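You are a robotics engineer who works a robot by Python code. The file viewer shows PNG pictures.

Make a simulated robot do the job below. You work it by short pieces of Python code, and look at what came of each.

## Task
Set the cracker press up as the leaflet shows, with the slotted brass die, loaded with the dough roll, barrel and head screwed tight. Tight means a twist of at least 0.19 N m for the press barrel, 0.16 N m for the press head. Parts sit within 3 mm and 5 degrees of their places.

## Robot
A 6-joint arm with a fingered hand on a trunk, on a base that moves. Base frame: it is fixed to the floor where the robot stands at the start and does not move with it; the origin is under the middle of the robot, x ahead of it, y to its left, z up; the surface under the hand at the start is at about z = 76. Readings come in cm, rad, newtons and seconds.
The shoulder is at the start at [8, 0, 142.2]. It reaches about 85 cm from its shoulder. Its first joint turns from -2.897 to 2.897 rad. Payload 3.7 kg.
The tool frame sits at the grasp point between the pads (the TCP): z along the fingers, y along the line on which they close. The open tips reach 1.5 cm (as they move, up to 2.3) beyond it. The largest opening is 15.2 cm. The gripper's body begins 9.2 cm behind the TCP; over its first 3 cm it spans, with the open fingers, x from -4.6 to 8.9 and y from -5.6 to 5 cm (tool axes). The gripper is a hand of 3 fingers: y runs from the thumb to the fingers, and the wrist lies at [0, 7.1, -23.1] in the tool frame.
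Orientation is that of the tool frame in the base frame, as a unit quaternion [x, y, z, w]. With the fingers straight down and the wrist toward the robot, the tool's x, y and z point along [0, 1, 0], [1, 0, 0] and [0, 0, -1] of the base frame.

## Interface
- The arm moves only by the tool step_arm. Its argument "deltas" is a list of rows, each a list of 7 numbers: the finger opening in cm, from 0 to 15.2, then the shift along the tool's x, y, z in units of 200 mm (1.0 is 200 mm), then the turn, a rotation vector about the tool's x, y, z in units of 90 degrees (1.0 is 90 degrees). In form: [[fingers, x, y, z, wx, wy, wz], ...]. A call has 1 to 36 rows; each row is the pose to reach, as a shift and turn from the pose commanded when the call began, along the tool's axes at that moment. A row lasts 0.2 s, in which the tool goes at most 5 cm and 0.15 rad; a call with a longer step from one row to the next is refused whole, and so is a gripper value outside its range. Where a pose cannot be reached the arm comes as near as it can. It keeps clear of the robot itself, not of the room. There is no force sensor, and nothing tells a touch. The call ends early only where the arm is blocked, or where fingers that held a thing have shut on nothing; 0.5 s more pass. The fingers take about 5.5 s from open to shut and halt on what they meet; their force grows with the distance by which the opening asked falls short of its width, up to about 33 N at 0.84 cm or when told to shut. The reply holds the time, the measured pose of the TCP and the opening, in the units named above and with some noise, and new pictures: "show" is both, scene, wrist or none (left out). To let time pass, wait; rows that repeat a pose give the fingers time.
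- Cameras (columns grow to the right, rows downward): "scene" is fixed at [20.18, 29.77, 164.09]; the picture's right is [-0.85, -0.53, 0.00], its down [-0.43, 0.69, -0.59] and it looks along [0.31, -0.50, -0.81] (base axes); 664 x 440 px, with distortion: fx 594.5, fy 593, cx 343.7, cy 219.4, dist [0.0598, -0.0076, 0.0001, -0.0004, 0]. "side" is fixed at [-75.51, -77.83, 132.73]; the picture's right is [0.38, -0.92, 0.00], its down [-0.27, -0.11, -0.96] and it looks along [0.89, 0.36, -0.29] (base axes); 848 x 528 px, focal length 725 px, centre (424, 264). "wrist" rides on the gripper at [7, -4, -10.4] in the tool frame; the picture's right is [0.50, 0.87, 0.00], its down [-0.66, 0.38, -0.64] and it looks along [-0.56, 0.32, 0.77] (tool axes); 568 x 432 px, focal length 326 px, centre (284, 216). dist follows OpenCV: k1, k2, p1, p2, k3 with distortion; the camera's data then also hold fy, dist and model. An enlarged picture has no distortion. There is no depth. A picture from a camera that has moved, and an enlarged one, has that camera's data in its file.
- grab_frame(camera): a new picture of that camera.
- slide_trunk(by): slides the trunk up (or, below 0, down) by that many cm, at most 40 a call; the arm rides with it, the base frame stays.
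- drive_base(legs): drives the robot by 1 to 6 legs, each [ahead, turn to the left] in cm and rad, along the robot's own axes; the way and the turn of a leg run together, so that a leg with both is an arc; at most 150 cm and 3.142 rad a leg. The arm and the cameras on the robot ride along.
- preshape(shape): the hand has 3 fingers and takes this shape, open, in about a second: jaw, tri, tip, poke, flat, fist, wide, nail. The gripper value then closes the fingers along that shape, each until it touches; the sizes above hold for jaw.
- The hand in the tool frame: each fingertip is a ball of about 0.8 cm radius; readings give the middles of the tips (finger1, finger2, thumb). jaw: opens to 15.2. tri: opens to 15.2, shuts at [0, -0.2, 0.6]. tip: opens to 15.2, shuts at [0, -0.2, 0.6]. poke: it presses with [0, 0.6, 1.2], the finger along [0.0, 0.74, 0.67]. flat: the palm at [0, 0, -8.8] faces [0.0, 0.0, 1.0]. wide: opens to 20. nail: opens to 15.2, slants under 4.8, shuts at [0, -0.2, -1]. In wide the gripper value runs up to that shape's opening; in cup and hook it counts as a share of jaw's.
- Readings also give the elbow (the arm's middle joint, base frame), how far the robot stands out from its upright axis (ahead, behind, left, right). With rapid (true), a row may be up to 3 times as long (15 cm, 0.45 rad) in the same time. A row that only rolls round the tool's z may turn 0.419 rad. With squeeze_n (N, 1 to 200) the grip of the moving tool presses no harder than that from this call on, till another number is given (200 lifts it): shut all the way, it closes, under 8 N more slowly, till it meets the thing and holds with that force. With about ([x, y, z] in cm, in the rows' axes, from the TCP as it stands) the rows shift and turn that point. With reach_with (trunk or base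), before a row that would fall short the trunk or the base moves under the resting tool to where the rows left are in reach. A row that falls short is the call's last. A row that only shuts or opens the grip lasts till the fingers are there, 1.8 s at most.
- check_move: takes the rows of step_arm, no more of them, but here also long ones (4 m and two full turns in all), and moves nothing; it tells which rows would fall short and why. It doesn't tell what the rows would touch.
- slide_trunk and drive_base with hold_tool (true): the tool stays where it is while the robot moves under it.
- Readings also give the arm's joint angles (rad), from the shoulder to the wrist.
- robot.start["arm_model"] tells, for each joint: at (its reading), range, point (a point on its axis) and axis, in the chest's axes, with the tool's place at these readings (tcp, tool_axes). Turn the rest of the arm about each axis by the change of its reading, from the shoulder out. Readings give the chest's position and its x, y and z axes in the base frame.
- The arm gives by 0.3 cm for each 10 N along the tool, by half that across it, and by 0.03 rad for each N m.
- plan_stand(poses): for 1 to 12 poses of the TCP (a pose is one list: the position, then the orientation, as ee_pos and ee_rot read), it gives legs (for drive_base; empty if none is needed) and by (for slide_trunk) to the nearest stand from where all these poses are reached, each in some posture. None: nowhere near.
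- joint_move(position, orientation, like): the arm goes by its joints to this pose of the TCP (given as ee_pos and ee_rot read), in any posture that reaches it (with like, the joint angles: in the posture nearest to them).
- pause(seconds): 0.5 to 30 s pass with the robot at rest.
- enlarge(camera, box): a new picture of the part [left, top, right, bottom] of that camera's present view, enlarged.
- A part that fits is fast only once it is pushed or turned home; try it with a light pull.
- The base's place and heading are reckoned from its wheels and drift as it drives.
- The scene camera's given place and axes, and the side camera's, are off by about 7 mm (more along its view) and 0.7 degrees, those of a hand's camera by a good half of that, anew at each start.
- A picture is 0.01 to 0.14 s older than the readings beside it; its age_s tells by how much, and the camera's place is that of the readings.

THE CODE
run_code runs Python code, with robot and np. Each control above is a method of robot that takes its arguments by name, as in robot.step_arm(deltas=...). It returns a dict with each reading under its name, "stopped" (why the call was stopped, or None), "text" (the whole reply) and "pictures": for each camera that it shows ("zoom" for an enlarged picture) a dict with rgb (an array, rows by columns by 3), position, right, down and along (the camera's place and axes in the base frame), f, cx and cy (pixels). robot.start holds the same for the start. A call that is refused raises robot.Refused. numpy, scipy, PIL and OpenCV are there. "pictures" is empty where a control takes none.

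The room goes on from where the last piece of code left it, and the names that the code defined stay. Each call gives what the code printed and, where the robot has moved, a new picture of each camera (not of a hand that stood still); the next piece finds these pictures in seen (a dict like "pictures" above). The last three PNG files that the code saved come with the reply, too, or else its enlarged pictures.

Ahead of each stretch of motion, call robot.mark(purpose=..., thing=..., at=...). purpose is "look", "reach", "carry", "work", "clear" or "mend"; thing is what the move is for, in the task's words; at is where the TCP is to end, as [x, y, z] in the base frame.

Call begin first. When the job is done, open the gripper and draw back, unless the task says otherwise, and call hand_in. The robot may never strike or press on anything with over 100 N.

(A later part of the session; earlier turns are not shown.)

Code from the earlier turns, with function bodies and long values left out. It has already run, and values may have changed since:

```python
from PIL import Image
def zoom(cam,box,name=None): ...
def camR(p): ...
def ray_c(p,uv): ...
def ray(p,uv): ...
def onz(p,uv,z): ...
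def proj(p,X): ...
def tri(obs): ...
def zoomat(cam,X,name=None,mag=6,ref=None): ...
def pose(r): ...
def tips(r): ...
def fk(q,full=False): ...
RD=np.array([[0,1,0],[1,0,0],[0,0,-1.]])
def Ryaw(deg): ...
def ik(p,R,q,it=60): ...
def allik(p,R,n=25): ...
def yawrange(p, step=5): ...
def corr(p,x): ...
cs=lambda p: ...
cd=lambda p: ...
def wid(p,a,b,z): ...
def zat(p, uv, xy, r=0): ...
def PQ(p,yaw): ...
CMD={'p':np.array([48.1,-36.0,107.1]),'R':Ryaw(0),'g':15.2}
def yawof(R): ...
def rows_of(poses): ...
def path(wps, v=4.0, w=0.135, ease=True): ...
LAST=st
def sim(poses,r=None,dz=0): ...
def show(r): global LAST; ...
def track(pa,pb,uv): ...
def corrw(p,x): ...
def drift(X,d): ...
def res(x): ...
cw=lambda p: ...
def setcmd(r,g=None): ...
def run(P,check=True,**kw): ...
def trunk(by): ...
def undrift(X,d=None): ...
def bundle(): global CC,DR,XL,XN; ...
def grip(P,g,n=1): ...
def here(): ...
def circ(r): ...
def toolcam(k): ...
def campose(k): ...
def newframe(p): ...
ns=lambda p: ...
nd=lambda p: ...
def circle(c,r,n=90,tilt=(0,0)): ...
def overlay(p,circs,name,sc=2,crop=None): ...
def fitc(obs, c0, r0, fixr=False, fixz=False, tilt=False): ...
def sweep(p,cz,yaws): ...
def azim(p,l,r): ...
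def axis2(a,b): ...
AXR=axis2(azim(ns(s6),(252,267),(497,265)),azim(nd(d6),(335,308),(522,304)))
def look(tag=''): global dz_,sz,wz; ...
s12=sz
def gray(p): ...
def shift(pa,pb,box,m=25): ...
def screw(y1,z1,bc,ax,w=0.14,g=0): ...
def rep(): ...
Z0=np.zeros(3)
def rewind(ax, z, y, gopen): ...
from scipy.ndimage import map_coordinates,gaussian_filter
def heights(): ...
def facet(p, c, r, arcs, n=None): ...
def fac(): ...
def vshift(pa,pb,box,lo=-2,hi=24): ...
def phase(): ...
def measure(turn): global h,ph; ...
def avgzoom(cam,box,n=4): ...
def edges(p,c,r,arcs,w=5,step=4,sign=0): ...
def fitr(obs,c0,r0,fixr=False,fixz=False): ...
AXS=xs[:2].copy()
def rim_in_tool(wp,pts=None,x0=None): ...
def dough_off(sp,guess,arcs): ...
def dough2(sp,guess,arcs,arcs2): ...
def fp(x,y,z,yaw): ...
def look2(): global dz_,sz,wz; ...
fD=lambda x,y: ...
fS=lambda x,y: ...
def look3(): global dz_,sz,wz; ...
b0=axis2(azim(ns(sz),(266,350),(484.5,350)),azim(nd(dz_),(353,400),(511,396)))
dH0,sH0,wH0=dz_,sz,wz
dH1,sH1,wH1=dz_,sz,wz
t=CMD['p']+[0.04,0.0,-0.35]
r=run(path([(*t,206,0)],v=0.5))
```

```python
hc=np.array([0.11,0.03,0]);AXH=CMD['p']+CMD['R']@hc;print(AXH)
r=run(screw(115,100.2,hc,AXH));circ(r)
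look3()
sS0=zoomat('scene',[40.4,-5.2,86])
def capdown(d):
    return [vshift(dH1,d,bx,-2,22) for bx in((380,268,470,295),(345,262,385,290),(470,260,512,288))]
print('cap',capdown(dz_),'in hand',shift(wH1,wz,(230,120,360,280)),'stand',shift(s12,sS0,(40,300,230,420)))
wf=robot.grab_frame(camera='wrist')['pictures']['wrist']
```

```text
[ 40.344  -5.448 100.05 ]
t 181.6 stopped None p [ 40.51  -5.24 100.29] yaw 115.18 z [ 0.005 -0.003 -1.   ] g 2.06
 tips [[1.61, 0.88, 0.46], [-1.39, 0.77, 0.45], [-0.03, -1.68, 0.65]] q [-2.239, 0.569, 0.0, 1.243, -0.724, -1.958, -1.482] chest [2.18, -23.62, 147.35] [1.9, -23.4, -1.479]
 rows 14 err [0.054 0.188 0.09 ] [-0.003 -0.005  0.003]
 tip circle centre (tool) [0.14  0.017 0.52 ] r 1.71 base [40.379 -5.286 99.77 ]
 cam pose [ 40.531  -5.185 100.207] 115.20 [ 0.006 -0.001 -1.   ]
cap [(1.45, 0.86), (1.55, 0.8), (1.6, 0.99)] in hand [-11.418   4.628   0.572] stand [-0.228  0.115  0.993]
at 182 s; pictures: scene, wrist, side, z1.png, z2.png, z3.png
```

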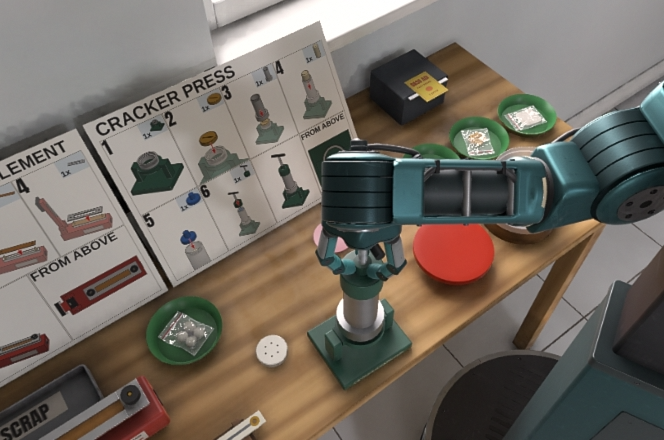

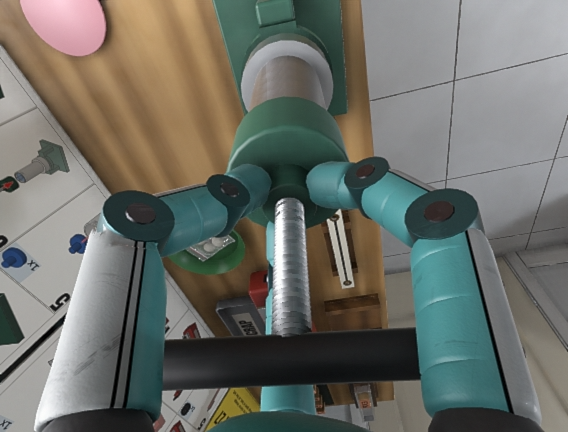

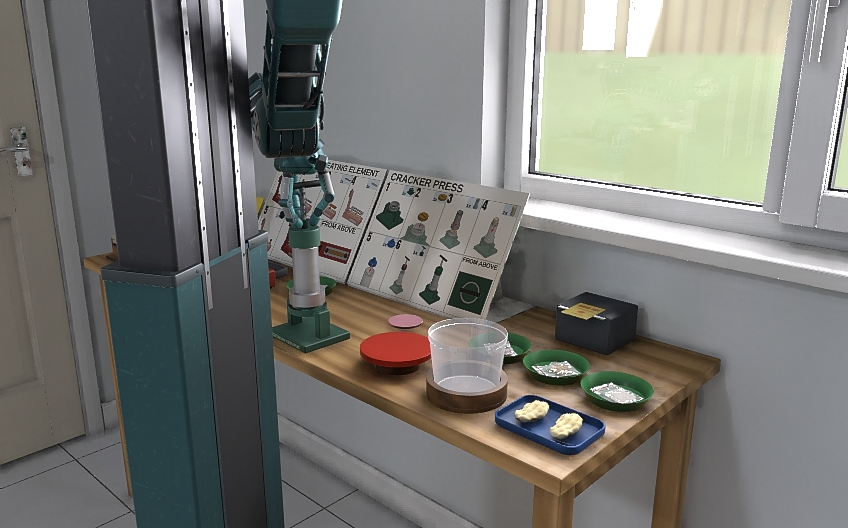

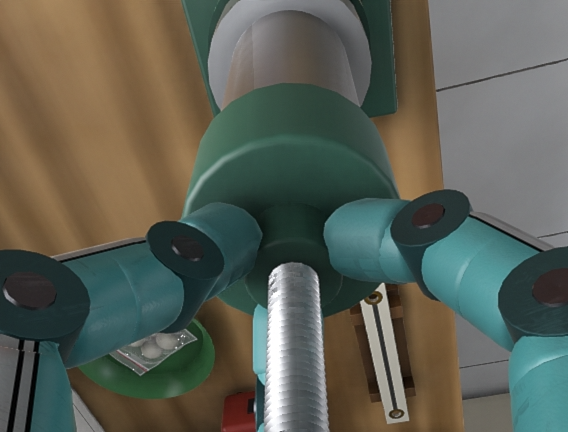

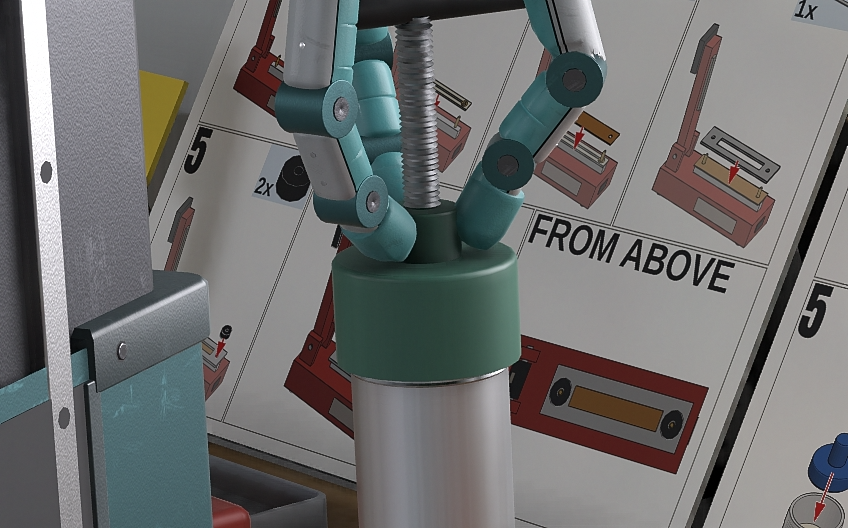

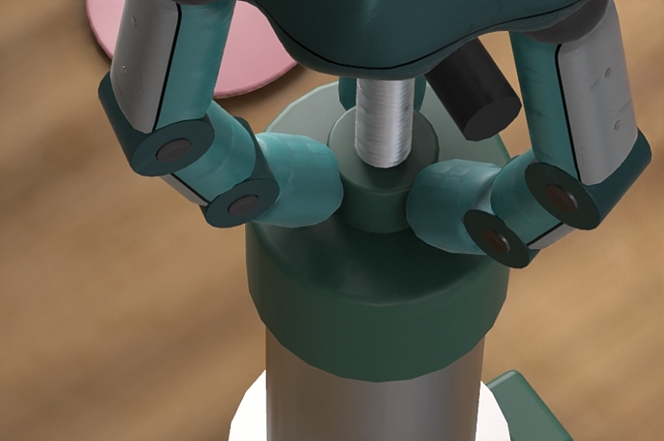

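```python
def handle_rel(wp,guess,zc=-6.65,span=22):
    # angle of the handle minus the hand's yaw, from the wrist picture
    k=toolcam(wp);I=wp['rgb'].astype(float);M=np.clip((95-I.max(2))/35,0,1)*np.clip((26-(I.max(2)-I.min(2)))/12,0,1);M=gaussian_filter(M,1)
    best=[];s=np.r_[np.linspace(-3.8,-.9,25),np.linspace(.9,3.8,25)]
    for a in np.arange(guess-span,guess+span,.5):
        d=RD.T@np.array([np.cos(np.radians(a)),np.sin(np.radians(a)),0]);C=np.array([0.05,0,zc]);n=np.cross(d,C-k['position']);n/=np.linalg.norm(n)
        o=np.arange(-1.3,1.31,.04);X=C+s[:,None,None]*d+o[None,:,None]*n;U=proj(k,X.reshape(-1,3))
        pr=map_coordinates(M,[U[:,1],U[:,0]],order=1).reshape(len(s),-1).mean(0);g=pr[3:]-pr[:-3];sc=g[:-31]-g[31:]
        best.append((sc.max(),a))
    return max(best)
print(handle_rel(wf,35))
AXH=np.array([40.36,-5.41,0])
def rewind_head(z,y):
    y0=yawof(CMD['R'])%360;p0=CMD['p'].copy();p=np.r_[AXH[:2],z];up=np.array([0,0,1.7])
    P=[(p0,Ryaw(y0),3.0)]
    for u,g in((.15,3.6),(.45,4.2),(.75,4.8),(.95,5.4),(1,5.5)): P.append((p0+u*(p+up-p0),Ryaw(y0),g))
    for u in(.1,.32,.6,.83,.96,1): P.append((p+up,Ryaw(y0+u*(y-y0)),5.5))
    for u,g in((.8,4.9),(.45,4.3),(.15,3.7),(0,3.1)): P.append((p+u*up,Ryaw(y),g))
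    return P+[(p,Ryaw(y),0)]
def hcheck(H):
    global wf,dz_
    wf=robot.grab_frame(camera='wrist')['pictures']['wrist'];y=yawof(pose(LAST)[1])%360
    sc,a=handle_rel(wf,H-y);dz_=zoomat('side',[40.4,-5.3,99])
    print('   handle %.1f (expected %.1f) score %.2f'%(a+y,H,sc),'cap',capdown(dz_));return a+y
H=150.;z=100.3
robot.mark(purpose='work',thing='press head',at=[40.4,-5.35,100.2])
r=run(rewind_head(z,185),squeeze_n=9);circ(r);hcheck(H);Image.fromarray(wf['rgb']).save('z1.png')
r=run(screw(125,z-0.05,Z0,AXH));circ(r);H-=60;hcheck(H);Image.fromarray(dz_['rgb']).save('z2.png')
sz=zoomat('scene',[40.4,-5.2,99],'z3.png',4)
```

```text
(np.float64(1.1109842476405833), np.float64(35.0))
t 186.6 stopped None p [ 40.23  -5.18 100.07] yaw -174.89 z [ 0. -0. -1.] g 2.94
 tips [[1.72, 0.99, 0.42], [-1.42, 1.0, 0.46], [0.0, -1.86, 0.43]] q [-2.183, 0.328, 0.0, 1.644, -0.387, -1.386, -2.569] chest [2.23, -23.58, 147.35] [1.9, -23.4, -1.479]
 rows 17 err [-0.13  0.23 -0.23] [0.    0.    0.002]
 tip circle centre (tool) [ 0.147 -0.005  0.437] r 1.86 base [40.248 -5.326 99.633]
   handle 150.0 (expected 150.0) score 1.39 cap [(1.65, 0.92), (1.5, 0.85), (1.55, 0.99)]
t 188.9 stopped None p [ 40.27  -5.2  100.08] yaw 125.17 z [ 0.001 -0.004 -1.   ] g 2.82
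 tips [[1.65, 0.94, 0.4], [-1.42, 1.0, 0.46], [0.0, -1.86, 0.43]] q [-2.248, 0.525, 0.0, 1.314, -0.731, -1.874, -1.632] chest [2.24, -23.58, 147.25] [1.89, -23.4, -1.479]
 rows 10 err [-0.09  0.21 -0.17] [-0.004 -0.001  0.003]
 tip circle centre (tool) [ 0.095 -0.03   0.43 ] r 1.83 base [40.21  -5.281 99.65 ]
   handle 97.5 (expected 90.0) score 1.29 cap [(2.4, 0.82), (2.3, 0.65), (2.45, 0.99)]
at 189 s; pictures: scene, wrist, side, z1.png, z2.png, z3.png
```

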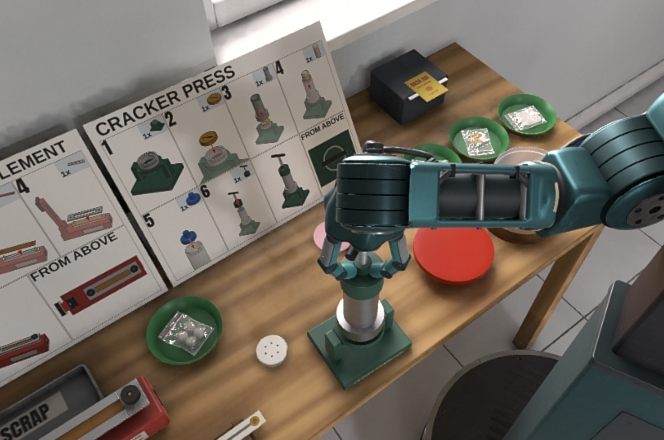

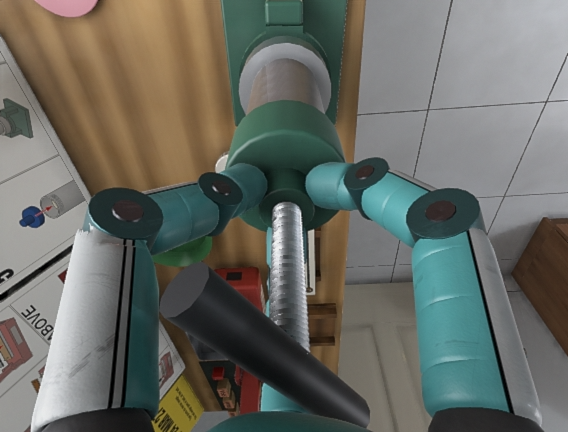

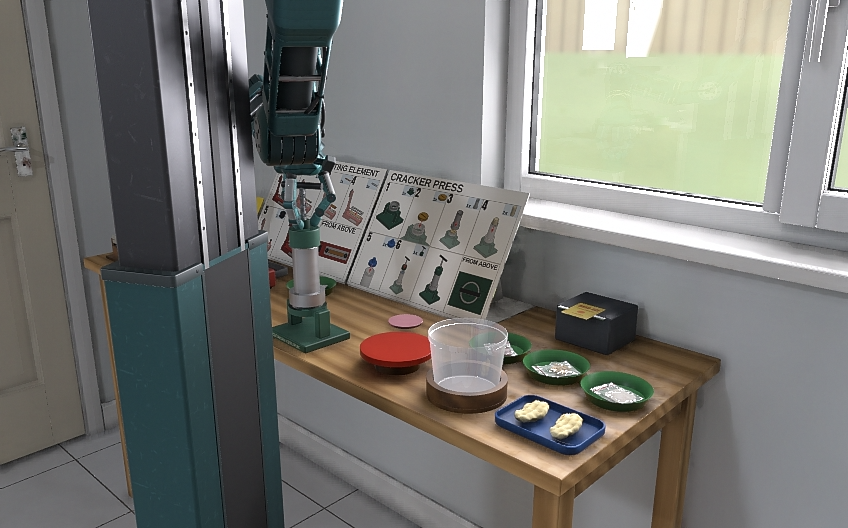

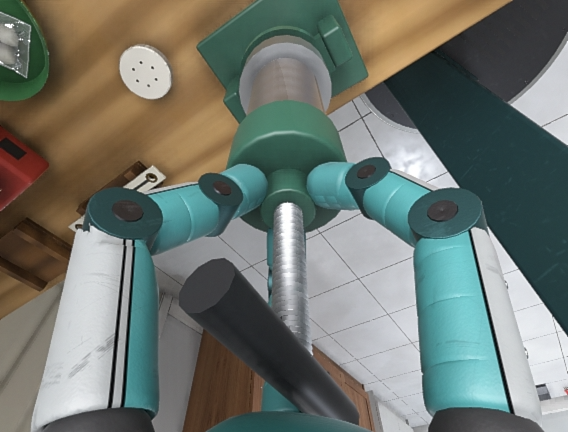

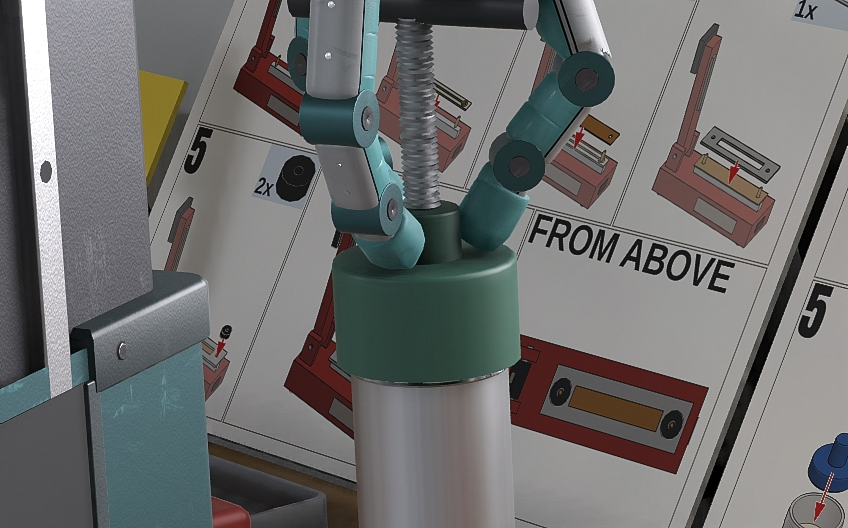

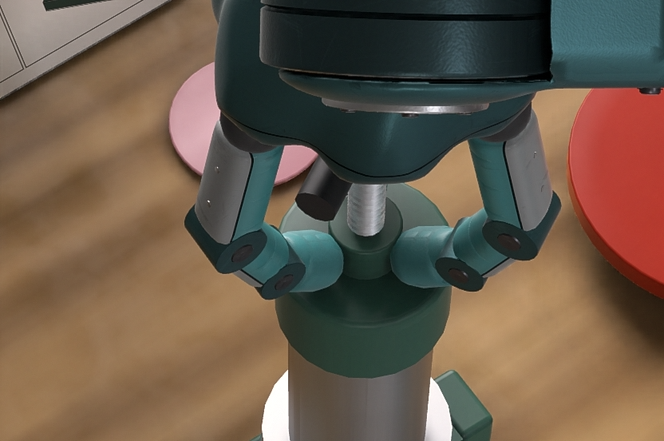

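```python
H=97.5;H0=241.
zf=lambda H:100.55-(H0-H)/360*0.2
def nexty(H): return 147+(H+35-147)%60
for k in range(3):
    y=nexty(H)
    r=run(rewind_head(zf(H),y),squeeze_n=12);circ(r);H=hcheck(H)
    He=H-(y-125)
    r=run(screw(125,zf(He)-0.03,Z0,AXH));H=hcheck(He)
    print('== total',H0-H)
    if abs(H-He)>9: break
Image.fromarray(dz_['rgb']).save('z2.png')
```

```text
t 193.7 stopped None p [ 40.3   -5.11 100.29] yaw -167.50 z [ 0.    -0.003 -1.   ] g 2.06
 tips [[1.6, 0.87, 0.59], [-1.48, 0.93, 0.57], [0.01, -1.69, 0.59]] q [-2.164, 0.316, 0.0, 1.669, -0.304, -1.353, -2.707] chest [2.25, -23.62, 147.24] [1.89, -23.4, -1.479]
 rows 17 err [-0.06  0.3  -0.18] [-0.003 -0.     0.   ]
 tip circle centre (tool) [0.044 0.063 0.583] r 1.75 base [40.248 -5.168 99.707]
   handle 98.0 (expected 97.5) score 1.42 cap [(2.45, 0.94), (2.35, 0.88), (2.45, 0.99)]
t 196.4 stopped None p [ 40.33  -5.19 100.21] yaw 125.17 z [ 0.002  0.001 -1.   ] g 2.07
 tips [[1.51, 0.94, 0.68], [-1.48, 0.93, 0.57], [0.01, -1.69, 0.59]] q [-2.246, 0.52, 0.0, 1.325, -0.731, -1.874, -1.634] chest [2.22, -23.6, 147.25] [1.89, -23.4, -1.479]
 rows 11 err [-0.03   0.22  -0.193] [ 0.001 -0.002  0.003]
   handle 31.0 (expected 30.5) score 1.12 cap [(3.55, 0.83), (3.45, 0.65), (3.55, 0.99)]
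== total 210.0
t 202.8 stopped None p [ 40.27  -5.14 100.18] yaw -174.00 z [ 0.002 -0.004 -1.   ] g 2.43
 tips [[1.57, 0.9, 0.4], [-1.48, 0.85, 0.37], [-0.01, -1.7, 0.52]] q [-2.183, 0.326, 0.0, 1.653, -0.382, -1.386, -2.588] chest [2.29, -23.58, 147.25] [1.89, -23.4, -1.479]
 rows 17 err [-0.09   0.27  -0.253] [-0.004 -0.002  0.   ]
 tip circle centre (tool) [0.059 0.038 0.43 ] r 1.74 base [40.239 -5.204 99.75 ]
   handle 31.0 (expected 31.0) score 1.60 cap [(3.65, 0.93), (3.6, 0.86), (3.6, 0.99)]
t 205.3 stopped None p [ 40.37  -5.24 100.25] yaw 125.02 z [ 0.005  0.004 -1.   ] g 2.38
 tips [[1.57, 0.89, 0.37], [-1.49, 0.93, 0.5], [-0.01, -1.7, 0.52]] q [-2.246, 0.518, 0.0, 1.333, -0.731, -1.88, -1.635] chest [2.3, -23.5, 147.39] [1.9, -23.4, -1.479]
 rows 10 err [ 0.01   0.17  -0.119] [ 0.004 -0.005  0.   ]
   handle -28.5 (expected -30.0) score 1.39 cap [(4.5, 0.9), (4.55, 0.75), (4.55, 0.99)]
== total 269.5
t 210.9 stopped None p [ 40.33  -5.21 100.24] yaw -173.35 z [ 0.002 -0.004 -1.   ] g 1.92
 tips [[1.55, 0.9, 0.61], [-1.48, 0.81, 0.6], [-0.05, -1.67, 0.61]] q [-2.182, 0.326, 0.0, 1.653, -0.374, -1.382, -2.599] chest [2.18, -23.59, 147.37] [1.9, -23.4, -1.479]
 rows 17 err [-0.03  0.2  -0.16] [-0.004 -0.002  0.003]
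 tip circle centre (tool) [0.059 0.045 0.607] r 1.72 base [40.293 -5.276 99.634]
   handle -28.5 (expected -28.5) score 1.45 cap [(4.6, 0.95), (4.45, 0.84), (4.6, 0.99)]
t 213.4 stopped None p [ 40.32  -5.22 100.23] yaw 125.02 z [ 0.005 -0.003 -1.   ] g 1.82
 tips [[1.55, 0.9, 0.61], [-1.6, 0.83, 0.65], [-0.05, -1.67, 0.61]] q [-2.25, 0.524, 0.0, 1.323, -0.737, -1.88, -1.632] chest [2.21, -23.62, 147.36] [1.9, -23.41, -1.479]
 rows 10 err [-0.04   0.19  -0.106] [-0.003 -0.005  0.   ]
   handle -89.0 (expected -90.0) score 1.13 cap [(5.5, 0.86), (5.55, 0.69), (5.6, 0.99)]
== total 330.0
at 213 s; pictures: scene, wrist, side, z2.png
```

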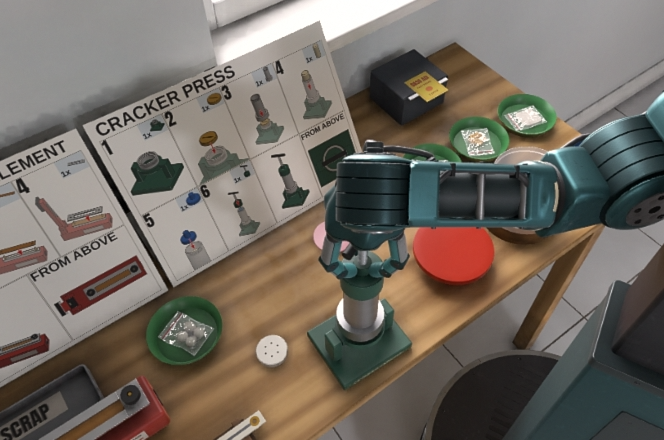

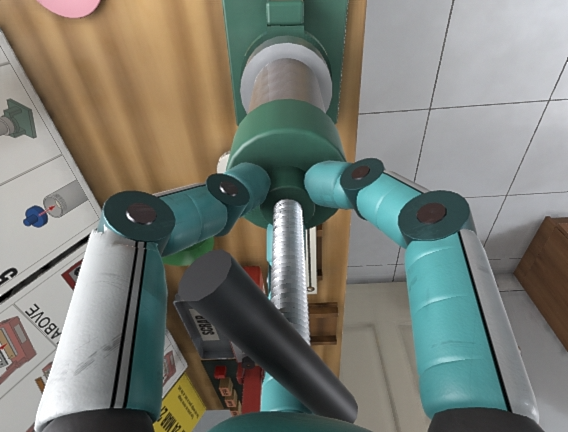

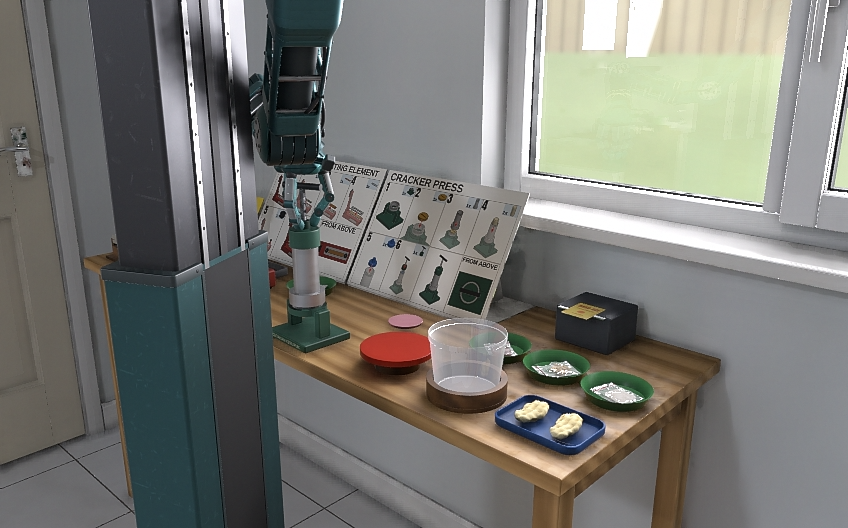

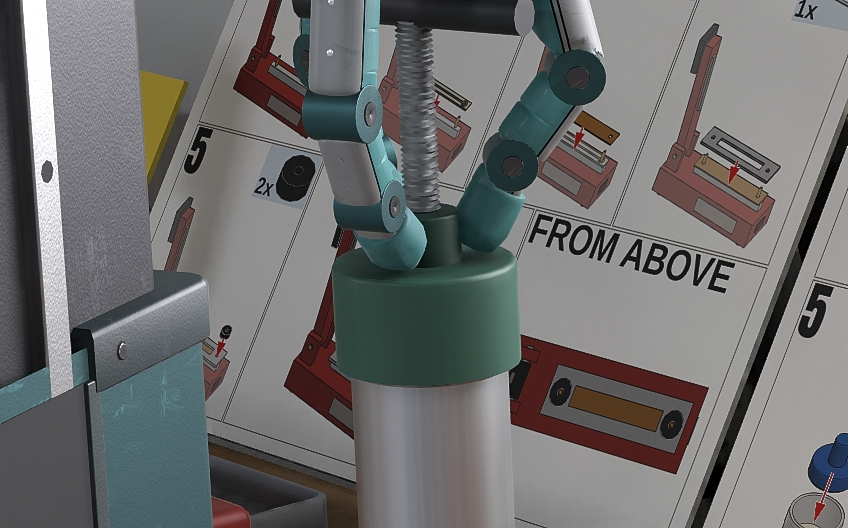

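```python
zf=lambda H:100.61-(H0-H)/360*0.2
def headstrokes(n):
    global H,r
    for k in range(n):
        y=nexty(H)
        r=run(rewind_head(zf(H),y),squeeze_n=12);H=hcheck(H)
        for y2 in((y+125)/2,125):
            He=H-(y-y2);y=y2
            r=run(screw(y,zf(He)-0.02,Z0,AXH));H=hcheck(He);lag=yawof(pose(r)[1])%360-y
            sh=shift(s12,zoomat('scene',[40.4,-5.2,86]),(40,300,230,420))
            print('== total',H0-H,'slip',H-He,'lag %.2f'%lag,'stand',sh)
            if H-He>3.2 or lag>0.55 or np.abs(sh[:2]).max()>2: return True
    return False
print(headstrokes(4))
Image.fromarray(dz_['rgb']).save('z2.png')
```

```text
t 219.1 stopped None p [ 40.39  -5.21 100.29] yaw -174.16 z [ 0.001  0.001 -1.   ] g 2.24
 tips [[1.63, 0.88, 0.45], [-1.44, 0.8, 0.61], [0.03, -1.7, 0.47]] q [-2.18, 0.325, 0.0, 1.66, -0.379, -1.388, -2.588] chest [2.18, -23.54, 147.37] [1.89, -23.4, -1.479]
 rows 17 err [ 0.03   0.2   -0.137] [ 0.001 -0.001 -0.003]
   handle -89.0 (expected -89.0) score 1.41 cap [(5.75, 0.95), (5.55, 0.82), (5.7, 0.99)]
t 220.8 stopped None p [ 40.43  -5.22 100.24] yaw 155.76 z [ 0.003  0.007 -1.   ] g 2.15
 tips [[1.63, 0.88, 0.45], [-1.44, 0.79, 0.66], [0.03, -1.7, 0.47]] q [-2.236, 0.407, 0.0, 1.525, -0.635, -1.609, -2.093] chest [2.19, -23.57, 147.37] [1.9, -23.41, -1.479]
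 rows 6 err [ 0.07  0.19 -0.15] [ 0.007 -0.003  0.005]
   handle -117.5 (expected -119.5) score 1.38 cap [(6.15, 0.94), (6.1, 0.77), (6.2, 0.99)]
== total 358.5 slip 1.9999999999999716 lag 0.26 stand [-0.189  0.147  0.994]
t 222.5 stopped None p [ 40.42  -5.15 100.23] yaw 125.17 z [ 0.003  0.003 -1.   ] g 2.11
 tips [[1.63, 0.88, 0.45], [-1.44, 0.79, 0.66], [0.01, -1.67, 0.57]] q [-2.246, 0.522, 0.0, 1.326, -0.731, -1.876, -1.637] chest [2.21, -23.46, 147.49] [1.9, -23.41, -1.479]
 rows 6 err [ 0.06   0.26  -0.144] [ 0.003 -0.003  0.003]
   handle -148.0 (expected -148.0) score 1.24 cap [(6.55, 0.86), (6.6, 0.75), (6.65, 0.99)]
== total 389.0 slip 0.0 lag 0.17 stand [-0.182  0.158  0.994]
t 228.1 stopped None p [ 40.31  -5.16 100.28] yaw -173.19 z [ 0.003  0.    -1.   ] g 1.97
 tips [[1.54, 0.93, 0.58], [-1.58, 0.87, 0.55], [0.01, -1.67, 0.57]] q [-2.18, 0.323, 0.0, 1.656, -0.37, -1.382, -2.604] chest [2.26, -23.64, 147.28] [1.9, -23.4, -1.479]
 rows 17 err [-0.05   0.25  -0.114] [ 0.    -0.003 -0.003]
   handle -148.0 (expected -148.0) score 1.54 cap [(6.7, 0.96), (6.55, 0.84), (6.65, 0.99)]
t 230.0 stopped None p [ 40.33  -5.16 100.25] yaw 156.33 z [ 0.003  0.002 -1.   ] g 1.98
 tips [[1.54, 0.93, 0.58], [-1.58, 0.87, 0.55], [0.01, -1.67, 0.57]] q [-2.236, 0.405, 0.0, 1.525, -0.635, -1.602, -2.098] chest [2.24, -23.66, 147.28] [1.9, -23.4, -1.479]
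 rows 6 err [-0.03   0.25  -0.107] [ 0.002 -0.003  0.006]
   handle -178.0 (expected -179.0) score 1.46 cap [(7.15, 0.93), (7.1, 0.81), (7.15, 0.99)]
== total 419.0 slip 0.9999999999999716 lag 0.33 stand [-0.183  0.162  0.994]
t 231.7 stopped None p [ 40.3   -5.19 100.16] yaw 125.17 z [ 0.005 -0.003 -1.   ] g 2.0
 tips [[1.54, 0.93, 0.58], [-1.58, 0.87, 0.55], [0.01, -1.67, 0.57]] q [-2.25, 0.522, 0.0, 1.325, -0.735, -1.876, -1.632] chest [2.29, -23.53, 147.27] [1.9, -23.41, -1.479]
 rows 6 err [-0.06  0.22 -0.18] [-0.003 -0.005  0.003]
   handle -209.0 (expected -209.0) score 1.31 cap [(7.6, 0.87), (7.6, 0.75), (7.65, 0.99)]
== total 450.00000000000006 slip -2.842170943040401e-14 lag 0.17 stand [-0.188  0.17   0.993]
t 237.3 stopped None p [ 40.32  -5.06 100.2 ] yaw -173.84 z [-0.     0.003 -1.   ] g 1.88
 tips [[1.61, 0.87, 0.67], [-1.53, 0.91, 0.59], [0.01, -1.67, 0.57]] q [-2.178, 0.323, 0.0, 1.649, -0.372, -1.377, -2.59] chest [2.43, -23.63, 147.35] [1.9, -23.4, -1.479]
 rows 17 err [-0.04  0.35 -0.16] [0.003 0.    0.003]
   handle -209.0 (expected -209.0) score 1.45 cap [(7.8, 0.93), (7.65, 0.87), (7.7, 0.99)]
t 239.2 stopped None p [ 40.36  -5.11 100.21] yaw 155.76 z [ 0.006 -0.001 -1.   ] g 1.78
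 tips [[1.61, 0.87, 0.67], [-1.53, 0.91, 0.59], [0.01, -1.67, 0.57]] q [-2.236, 0.405, 0.0, 1.518, -0.639, -1.602, -2.087] chest [2.45, -23.63, 147.36] [1.9, -23.4, -1.479]
 rows 6 err [ 0.     0.3   -0.113] [-0.001 -0.006  0.005]
   handle -238.5 (expected -239.5) score 1.60 cap [(8.25, 0.89), (8.1, 0.79), (8.15, 0.99)]
== total 479.50000000000006 slip 1.0 lag 0.26 stand [-0.189  0.173  0.994]
t 240.8 stopped None p [ 40.38  -5.12 100.05] yaw 125.17 z [ 0.002 -0.006 -1.   ] g 1.83
 tips [[1.61, 0.87, 0.67], [-1.49, 0.82, 0.7], [0.01, -1.67, 0.57]] q [-2.248, 0.525, 0.0, 1.312, -0.733, -1.876, -1.63] chest [2.29, -23.59, 147.41] [1.9, -23.4, -1.479]
 rows 6 err [ 0.02   0.29  -0.257] [-0.006 -0.002  0.003]
   handle -269.5 (expected -269.0) score 1.11 cap [(8.6, 0.82), (8.6, 0.68), (8.65, 0.99)]
== total 510.5 slip -0.5 lag 0.17 stand [-0.191  0.178  0.993]
t 246.8 stopped None p [ 40.5   -5.11 100.17] yaw -174.49 z [ 0.001 -0.001 -1.   ] g 2.34
 tips [[1.65, 0.9, 0.43], [-1.45, 0.88, 0.48], [0.0, -1.53, 0.51]] q [-2.182, 0.328, 0.0, 1.648, -0.384, -1.384, -2.578] chest [2.32, -23.56, 147.41] [1.9, -23.4, -1.479]
 rows 17 err [ 0.14   0.3   -0.156] [-0.001 -0.001  0.   ]
   handle -269.0 (expected -269.5) score 1.41 cap [(8.8, 0.95), (8.7, 0.87), (8.75, 0.99)]
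t 248.5 stopped None p [ 40.46  -5.22 100.15] yaw 155.25 z [ 0.005  0.003 -1.   ] g 2.27
 tips [[1.65, 0.9, 0.43], [-1.45, 0.88, 0.48], [0.0, -1.53, 0.51]] q [-2.236, 0.405, 0.0, 1.522, -0.641, -1.609, -2.08] chest [2.33, -23.57, 147.37] [1.9, -23.41, -1.479]
 rows 6 err [ 0.1   0.19 -0.14] [ 0.003 -0.005  0.   ]
   handle -298.2 (expected -299.2) score 1.30 cap [(9.25, 0.93), (9.25, 0.84), (9.2, 0.99)]
== total 539.25 slip 1.0 lag 0.00 stand [-0.179  0.193  0.993]
t 250.2 stopped None p [ 40.37  -5.34 100.08] yaw 125.02 z [ 0.008  0.    -1.   ] g 2.24
 tips [[1.65, 0.9, 0.43], [-1.45, 0.88, 0.48], [0.0, -1.53, 0.51]] q [-2.246, 0.522, 0.0, 1.323, -0.735, -1.876, -1.628] chest [2.37, -23.66, 147.36] [1.9, -23.41, -1.479]
 rows 6 err [ 0.01   0.07  -0.194] [ 0.    -0.008  0.   ]
   handle -328.5 (expected -328.5) score 1.21 cap [(9.6, 0.88), (9.65, 0.82), (9.7, 0.99)]
== total 569.5 slip 0.0 lag 0.02 stand [-0.173  0.205  0.993]
False
at 250 s; pictures: scene, wrist, side, z2.png
```

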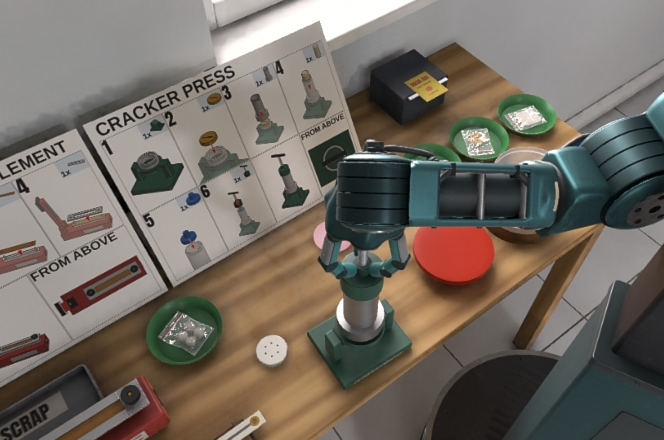

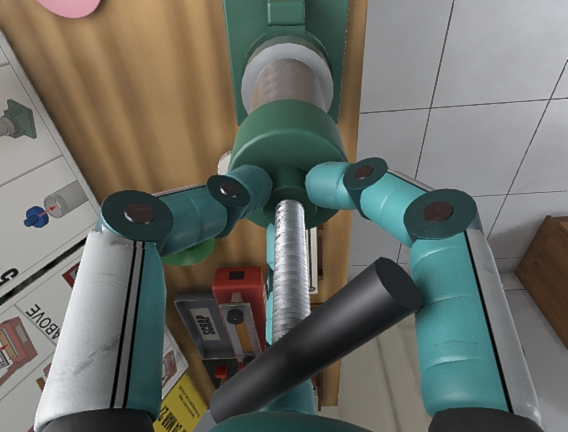

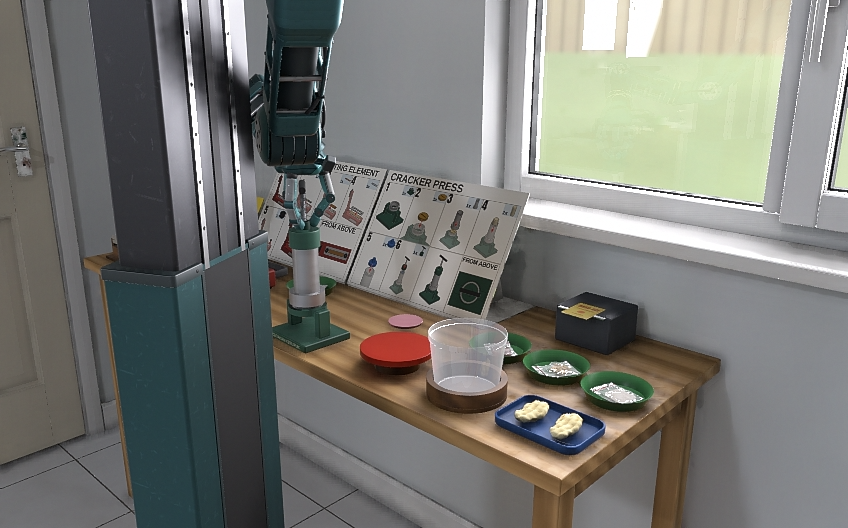

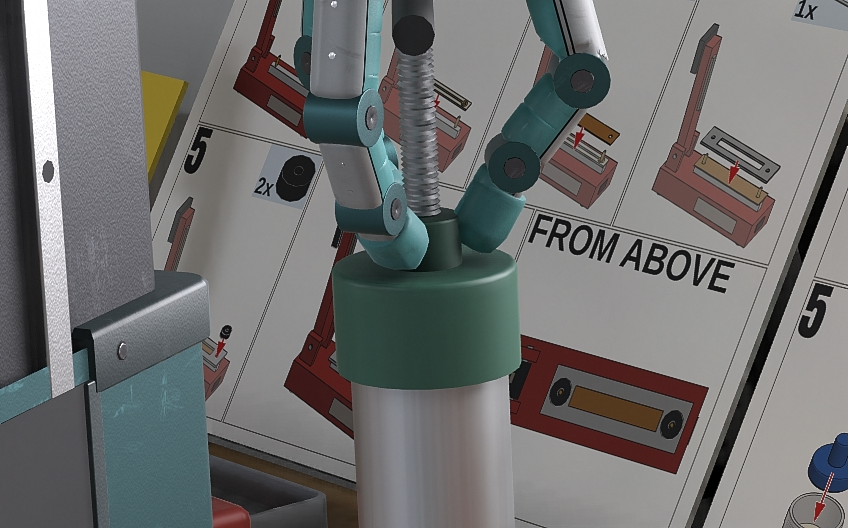

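```python
print(headstrokes(3))
Image.fromarray(dz_['rgb']).save('z2.png')
```

```text
t 255.9 stopped None p [ 40.33  -4.98 100.2 ] yaw -173.68 z [ 0.007 -0.001 -1.   ] g 2.24
 tips [[1.8, 0.96, 0.43], [-1.39, 0.81, 0.5], [0.06, -1.64, 0.59]] q [-2.183, 0.325, 0.0, 1.651, -0.379, -1.375, -2.59] chest [2.18, -23.49, 147.27] [1.9, -23.4, -1.479]
 rows 17 err [-0.03   0.43  -0.094] [-0.001 -0.007 -0.003]
   handle -329.0 (expected -328.5) score 1.61 cap [(9.85, 0.95), (9.65, 0.84), (9.8, 0.99)]
t 257.6 stopped None p [ 40.31  -5.09 100.1 ] yaw 156.01 z [ 0.006  0.002 -1.   ] g 2.2
 tips [[1.71, 0.97, 0.51], [-1.39, 0.81, 0.5], [0.0, -1.65, 0.46]] q [-2.238, 0.407, 0.0, 1.517, -0.639, -1.599, -2.089] chest [2.22, -23.51, 147.28] [1.9, -23.41, -1.479]
 rows 6 err [-0.05   0.32  -0.156] [ 0.002 -0.006  0.005]
   handle -356.2 (expected -359.8) score 1.46 cap [(10.25, 0.92), (10.15, 0.83), (10.25, 0.99)]
== total 597.25 slip 3.500000000000057 lag 0.26 stand [-0.146  0.192  0.994]
True
at 258 s; pictures: scene, wrist, side, z2.png
```

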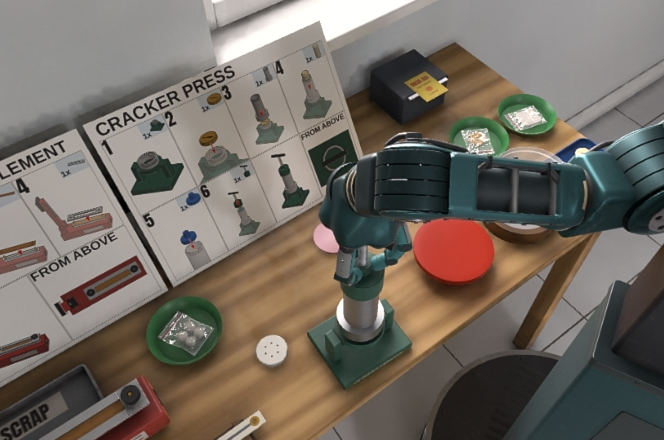

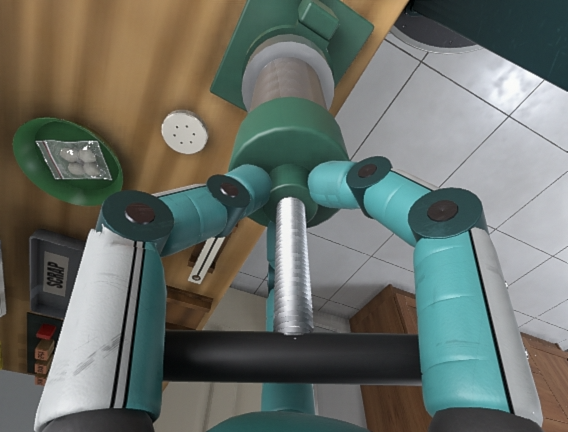

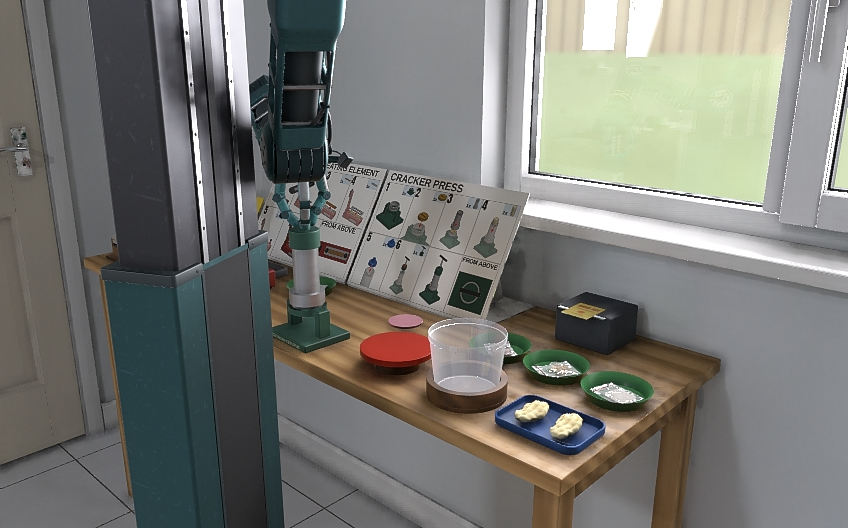

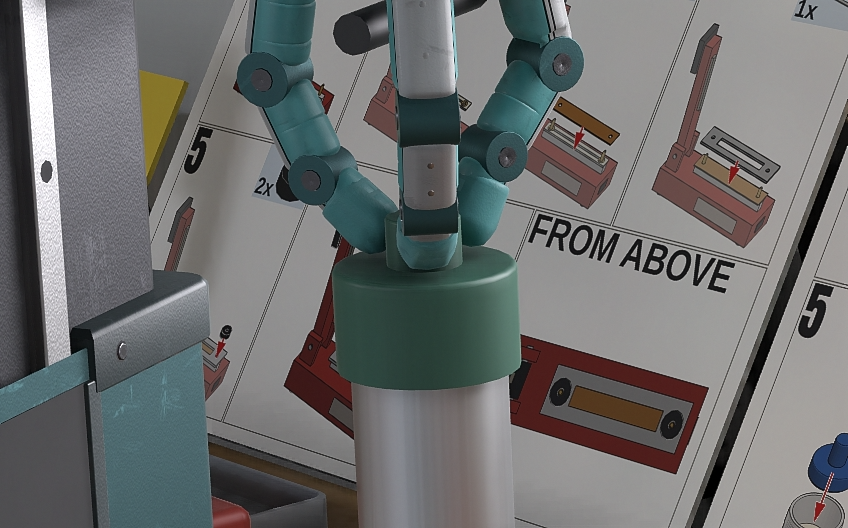

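```python
def hstep(y2,w=0.14,pre=False,**kw):
    global H,r
    y=yawof(CMD['R'])%360;He=H-(y-y2)
    r=run((here() if pre else [])+screw(y2,zf(He)-0.02,Z0,AXH,w=w),**kw);H=hcheck(He);lag=yawof(pose(r)[1])%360-y2
    lag2=yawof(campose(wf)[1])%360-y2
    sh=shift(s12,zoomat('scene',[40.4,-5.2,86]),(40,300,230,420))
    print('== total %.1f slip %.1f lag %.2f %.2f'%(H0-H,H-He,lag,lag2),'stand',sh);return H-He
if hstep(143)<3:
    if hstep(125)<3:
        print(headstrokes(3))
Image.fromarray(dz_['rgb']).save('z2.png')
```

```text
t 258.9 stopped None p [ 40.32  -5.13 100.1 ] yaw 143.23 z [ 0.007 -0.001 -1.   ] g 2.24
 tips [[1.71, 0.97, 0.51], [-1.39, 0.81, 0.5], [0.0, -1.65, 0.46]] q [-2.25, 0.45, 0.0, 1.445, -0.703, -1.712, -1.897] chest [2.37, -23.49, 147.33] [1.9, -23.4, -1.479]
 rows 4 err [-0.04   0.28  -0.151] [-0.001 -0.007  0.004]
   handle -369.5 (expected -369.0) score 1.34 cap [(10.4, 0.89), (10.4, 0.82), (10.5, 0.99)]
== total 610.5 slip -0.5 lag 0.23 0.25 stand [-0.123  0.186  0.994]
t 260.4 stopped None p [ 40.46  -5.24 100.13] yaw 124.91 z [ 0.005  0.004 -1.   ] g 2.24
 tips [[1.71, 0.97, 0.51], [-1.39, 0.81, 0.5], [0.0, -1.65, 0.46]] q [-2.244, 0.522, 0.0, 1.323, -0.73, -1.874, -1.627] chest [2.34, -23.52, 147.33] [1.9, -23.41, -1.479]
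 rows 5 err [ 0.1    0.17  -0.111] [ 0.004 -0.005 -0.002]
   handle -387.0 (expected -387.5) score 1.31 cap [(10.65, 0.86), (10.7, 0.83), (10.75, 0.99)]
== total 628.0 slip 0.5 lag -0.09 -0.08 stand [-0.1    0.197  0.994]
t 266.4 stopped None p [ 40.31  -5.2  100.31] yaw -171.97 z [-0.002  0.004 -1.   ] g 1.87
 tips [[1.62, 0.85, 0.56], [-1.44, 0.85, 0.61], [-0.02, -1.74, 0.61]] q [-2.173, 0.323, 0.0, 1.656, -0.347, -1.372, -2.627] chest [2.35, -23.51, 147.3] [1.9, -23.4, -1.479]
 rows 17 err [-0.05   0.21   0.049] [0.004 0.002 0.   ]
   handle -387.5 (expected -387.0) score 1.44 cap [(10.75, 0.94), (10.7, 0.84), (10.8, 0.99)]
t 267.9 stopped None p [ 40.35  -5.23 100.26] yaw 156.74 z [ 0.007  0.004 -1.   ] g 1.86
 tips [[1.62, 0.85, 0.56], [-1.44, 0.85, 0.61], [-0.02, -1.74, 0.61]] q [-2.236, 0.401, 0.0, 1.525, -0.632, -1.593, -2.1] chest [2.31, -23.54, 147.3] [1.9, -23.4, -1.479]
 rows 6 err [-0.01   0.18   0.037] [ 0.004 -0.007  0.004]
   handle -418.0 (expected -419.0) score 1.56 cap [(11.3, 0.92), (11.2, 0.78), (11.3, 0.99)]
== total 659.0 slip 1.0 lag 0.24 stand [-0.096  0.205  0.994]
t 269.4 stopped None p [ 40.46  -5.18 100.1 ] yaw 125.17 z [ 0.001 -0.002 -1.   ] g 1.91
 tips [[1.62, 0.85, 0.56], [-1.44, 0.85, 0.61], [-0.02, -1.74, 0.61]] q [-2.246, 0.525, 0.0, 1.314, -0.731, -1.873, -1.63] chest [2.31, -23.54, 147.3] [1.9, -23.4, -1.479]
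 rows 6 err [ 0.1    0.23  -0.106] [-0.002 -0.001  0.003]
   handle -449.5 (expected -449.5) score 1.28 cap [(11.75, 0.89), (11.6, 0.79), (11.85, 0.99)]
== total 690.5 slip 5.684341886080802e-14 lag 0.17 stand [-0.099  0.199  0.994]
t 275.7 stopped None p [ 40.34  -5.31 100.  ] yaw -174.57 z [-0.001 -0.001 -1.   ] g 2.28
 tips [[1.62, 0.85, 0.56], [-1.61, 0.88, 0.42], [0.04, -1.68, 0.47]] q [-2.178, 0.326, 0.0, 1.642, -0.38, -1.381, -2.578] chest [2.37, -23.55, 147.3] [1.9, -23.4, -1.479]
 rows 17 err [-0.02   0.1   -0.226] [-0.001  0.001 -0.001]
   handle -450.0 (expected -449.5) score 1.48 cap [(11.85, 0.94), (11.65, 0.86), (11.8, 0.99)]
t 277.2 stopped None p [40.38 -5.31 99.86] yaw 155.50 z [-0.     0.004 -1.   ] g 2.25
 tips [[1.51, 0.92, 0.59], [-1.61, 0.88, 0.42], [-0.03, -1.6, 0.47]] q [-2.232, 0.407, 0.0, 1.511, -0.635, -1.6, -2.086] chest [2.21, -23.62, 147.3] [1.9, -23.41, -1.479]
 rows 6 err [ 0.02   0.1   -0.329] [0.004 0.    0.004]
   handle -467.2 (expected -480.2) score 1.19 cap [(12.1, 0.92), (11.95, 0.86), (12.05, 0.99)]
== total 708.25 slip 13.0 lag 0.25 stand [-0.111  0.215  0.994]
True
at 277 s; pictures: scene, wrist, side, z2.png
```

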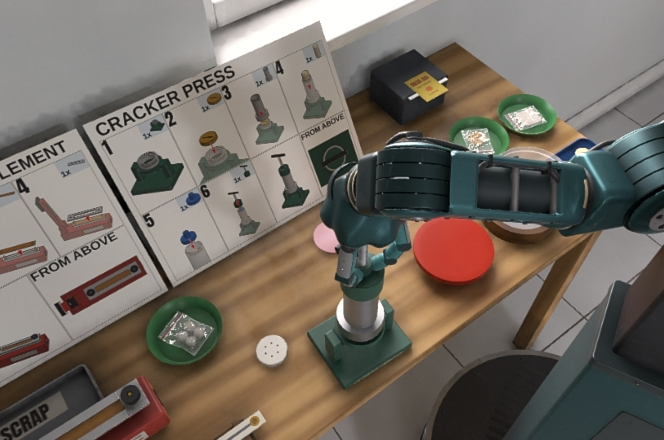

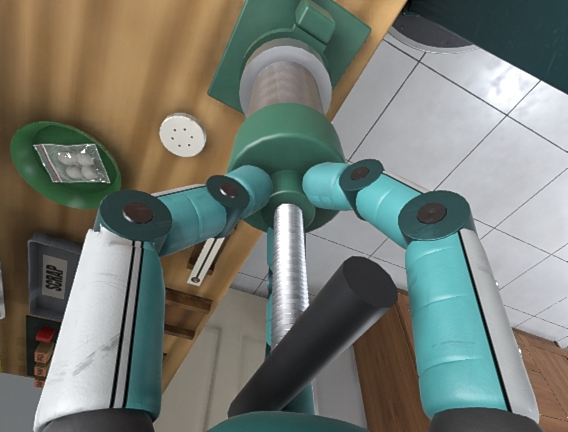

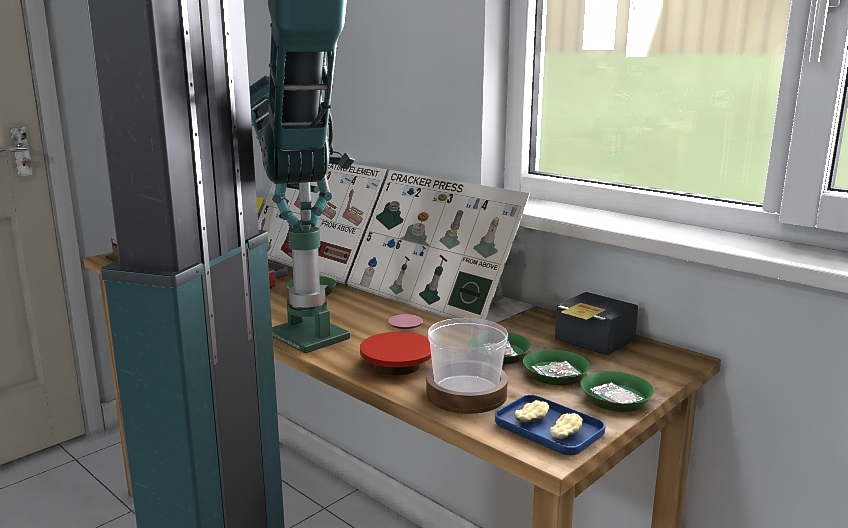

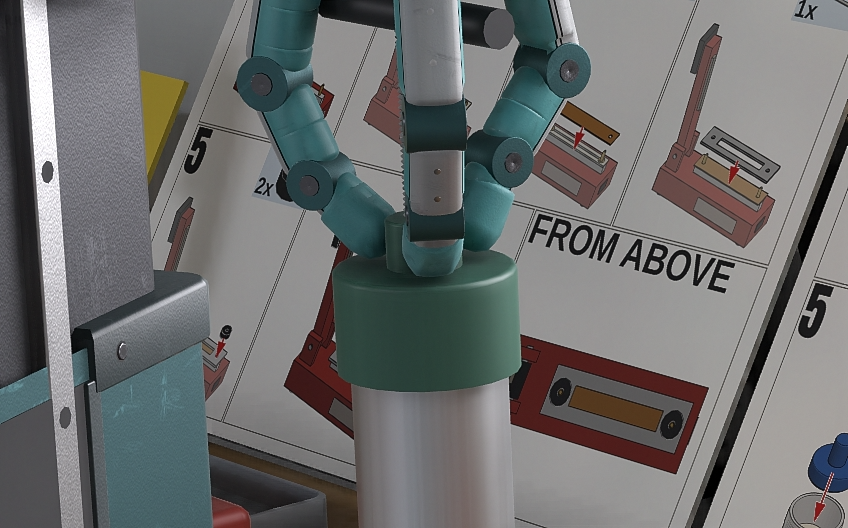

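```python
def bphase(): return facet(ns(zoomat('scene',[40.4,-5.2,86])),[*AXR,83.66],3.46,[(60,180)],24)[0][2]
print('barrel phase',bphase())
hstep(146,w=0.04,pre=True,squeeze_n=30);circ(r)
print('handle',H%180,'barrel phase',bphase())
Image.fromarray(dz_['rgb']).save('z2.png')
```

```text
barrel phase 2.6
t 278.7 stopped None p [40.36 -5.33 99.81] yaw 146.62 z [-0.003 -0.004 -1.   ] g 2.24
 tips [[1.37, 0.81, 0.58], [-1.62, 0.93, 0.42], [0.03, -1.5, 0.35]] q [-2.241, 0.44, 0.0, 1.456, -0.682, -1.681, -1.95] chest [2.26, -23.61, 147.3] [1.9, -23.4, -1.479]
 rows 7 err [ 0.     0.08  -0.381] [-0.004  0.003  0.011]
   handle -476.0 (expected -476.5) score 1.31 cap [(12.2, 0.9), (12.1, 0.8), (12.15, 0.99)]
== total 717.0 slip 0.5 lag 0.62 0.48 stand [-0.132  0.216  0.994]
 tip circle centre (tool) [-0.154  0.15   0.45 ] r 1.66 base [40.318 -5.12  99.359]
handle 64.00000000000011 barrel phase 2.5
at 279 s; pictures: scene, wrist, side, z2.png
```

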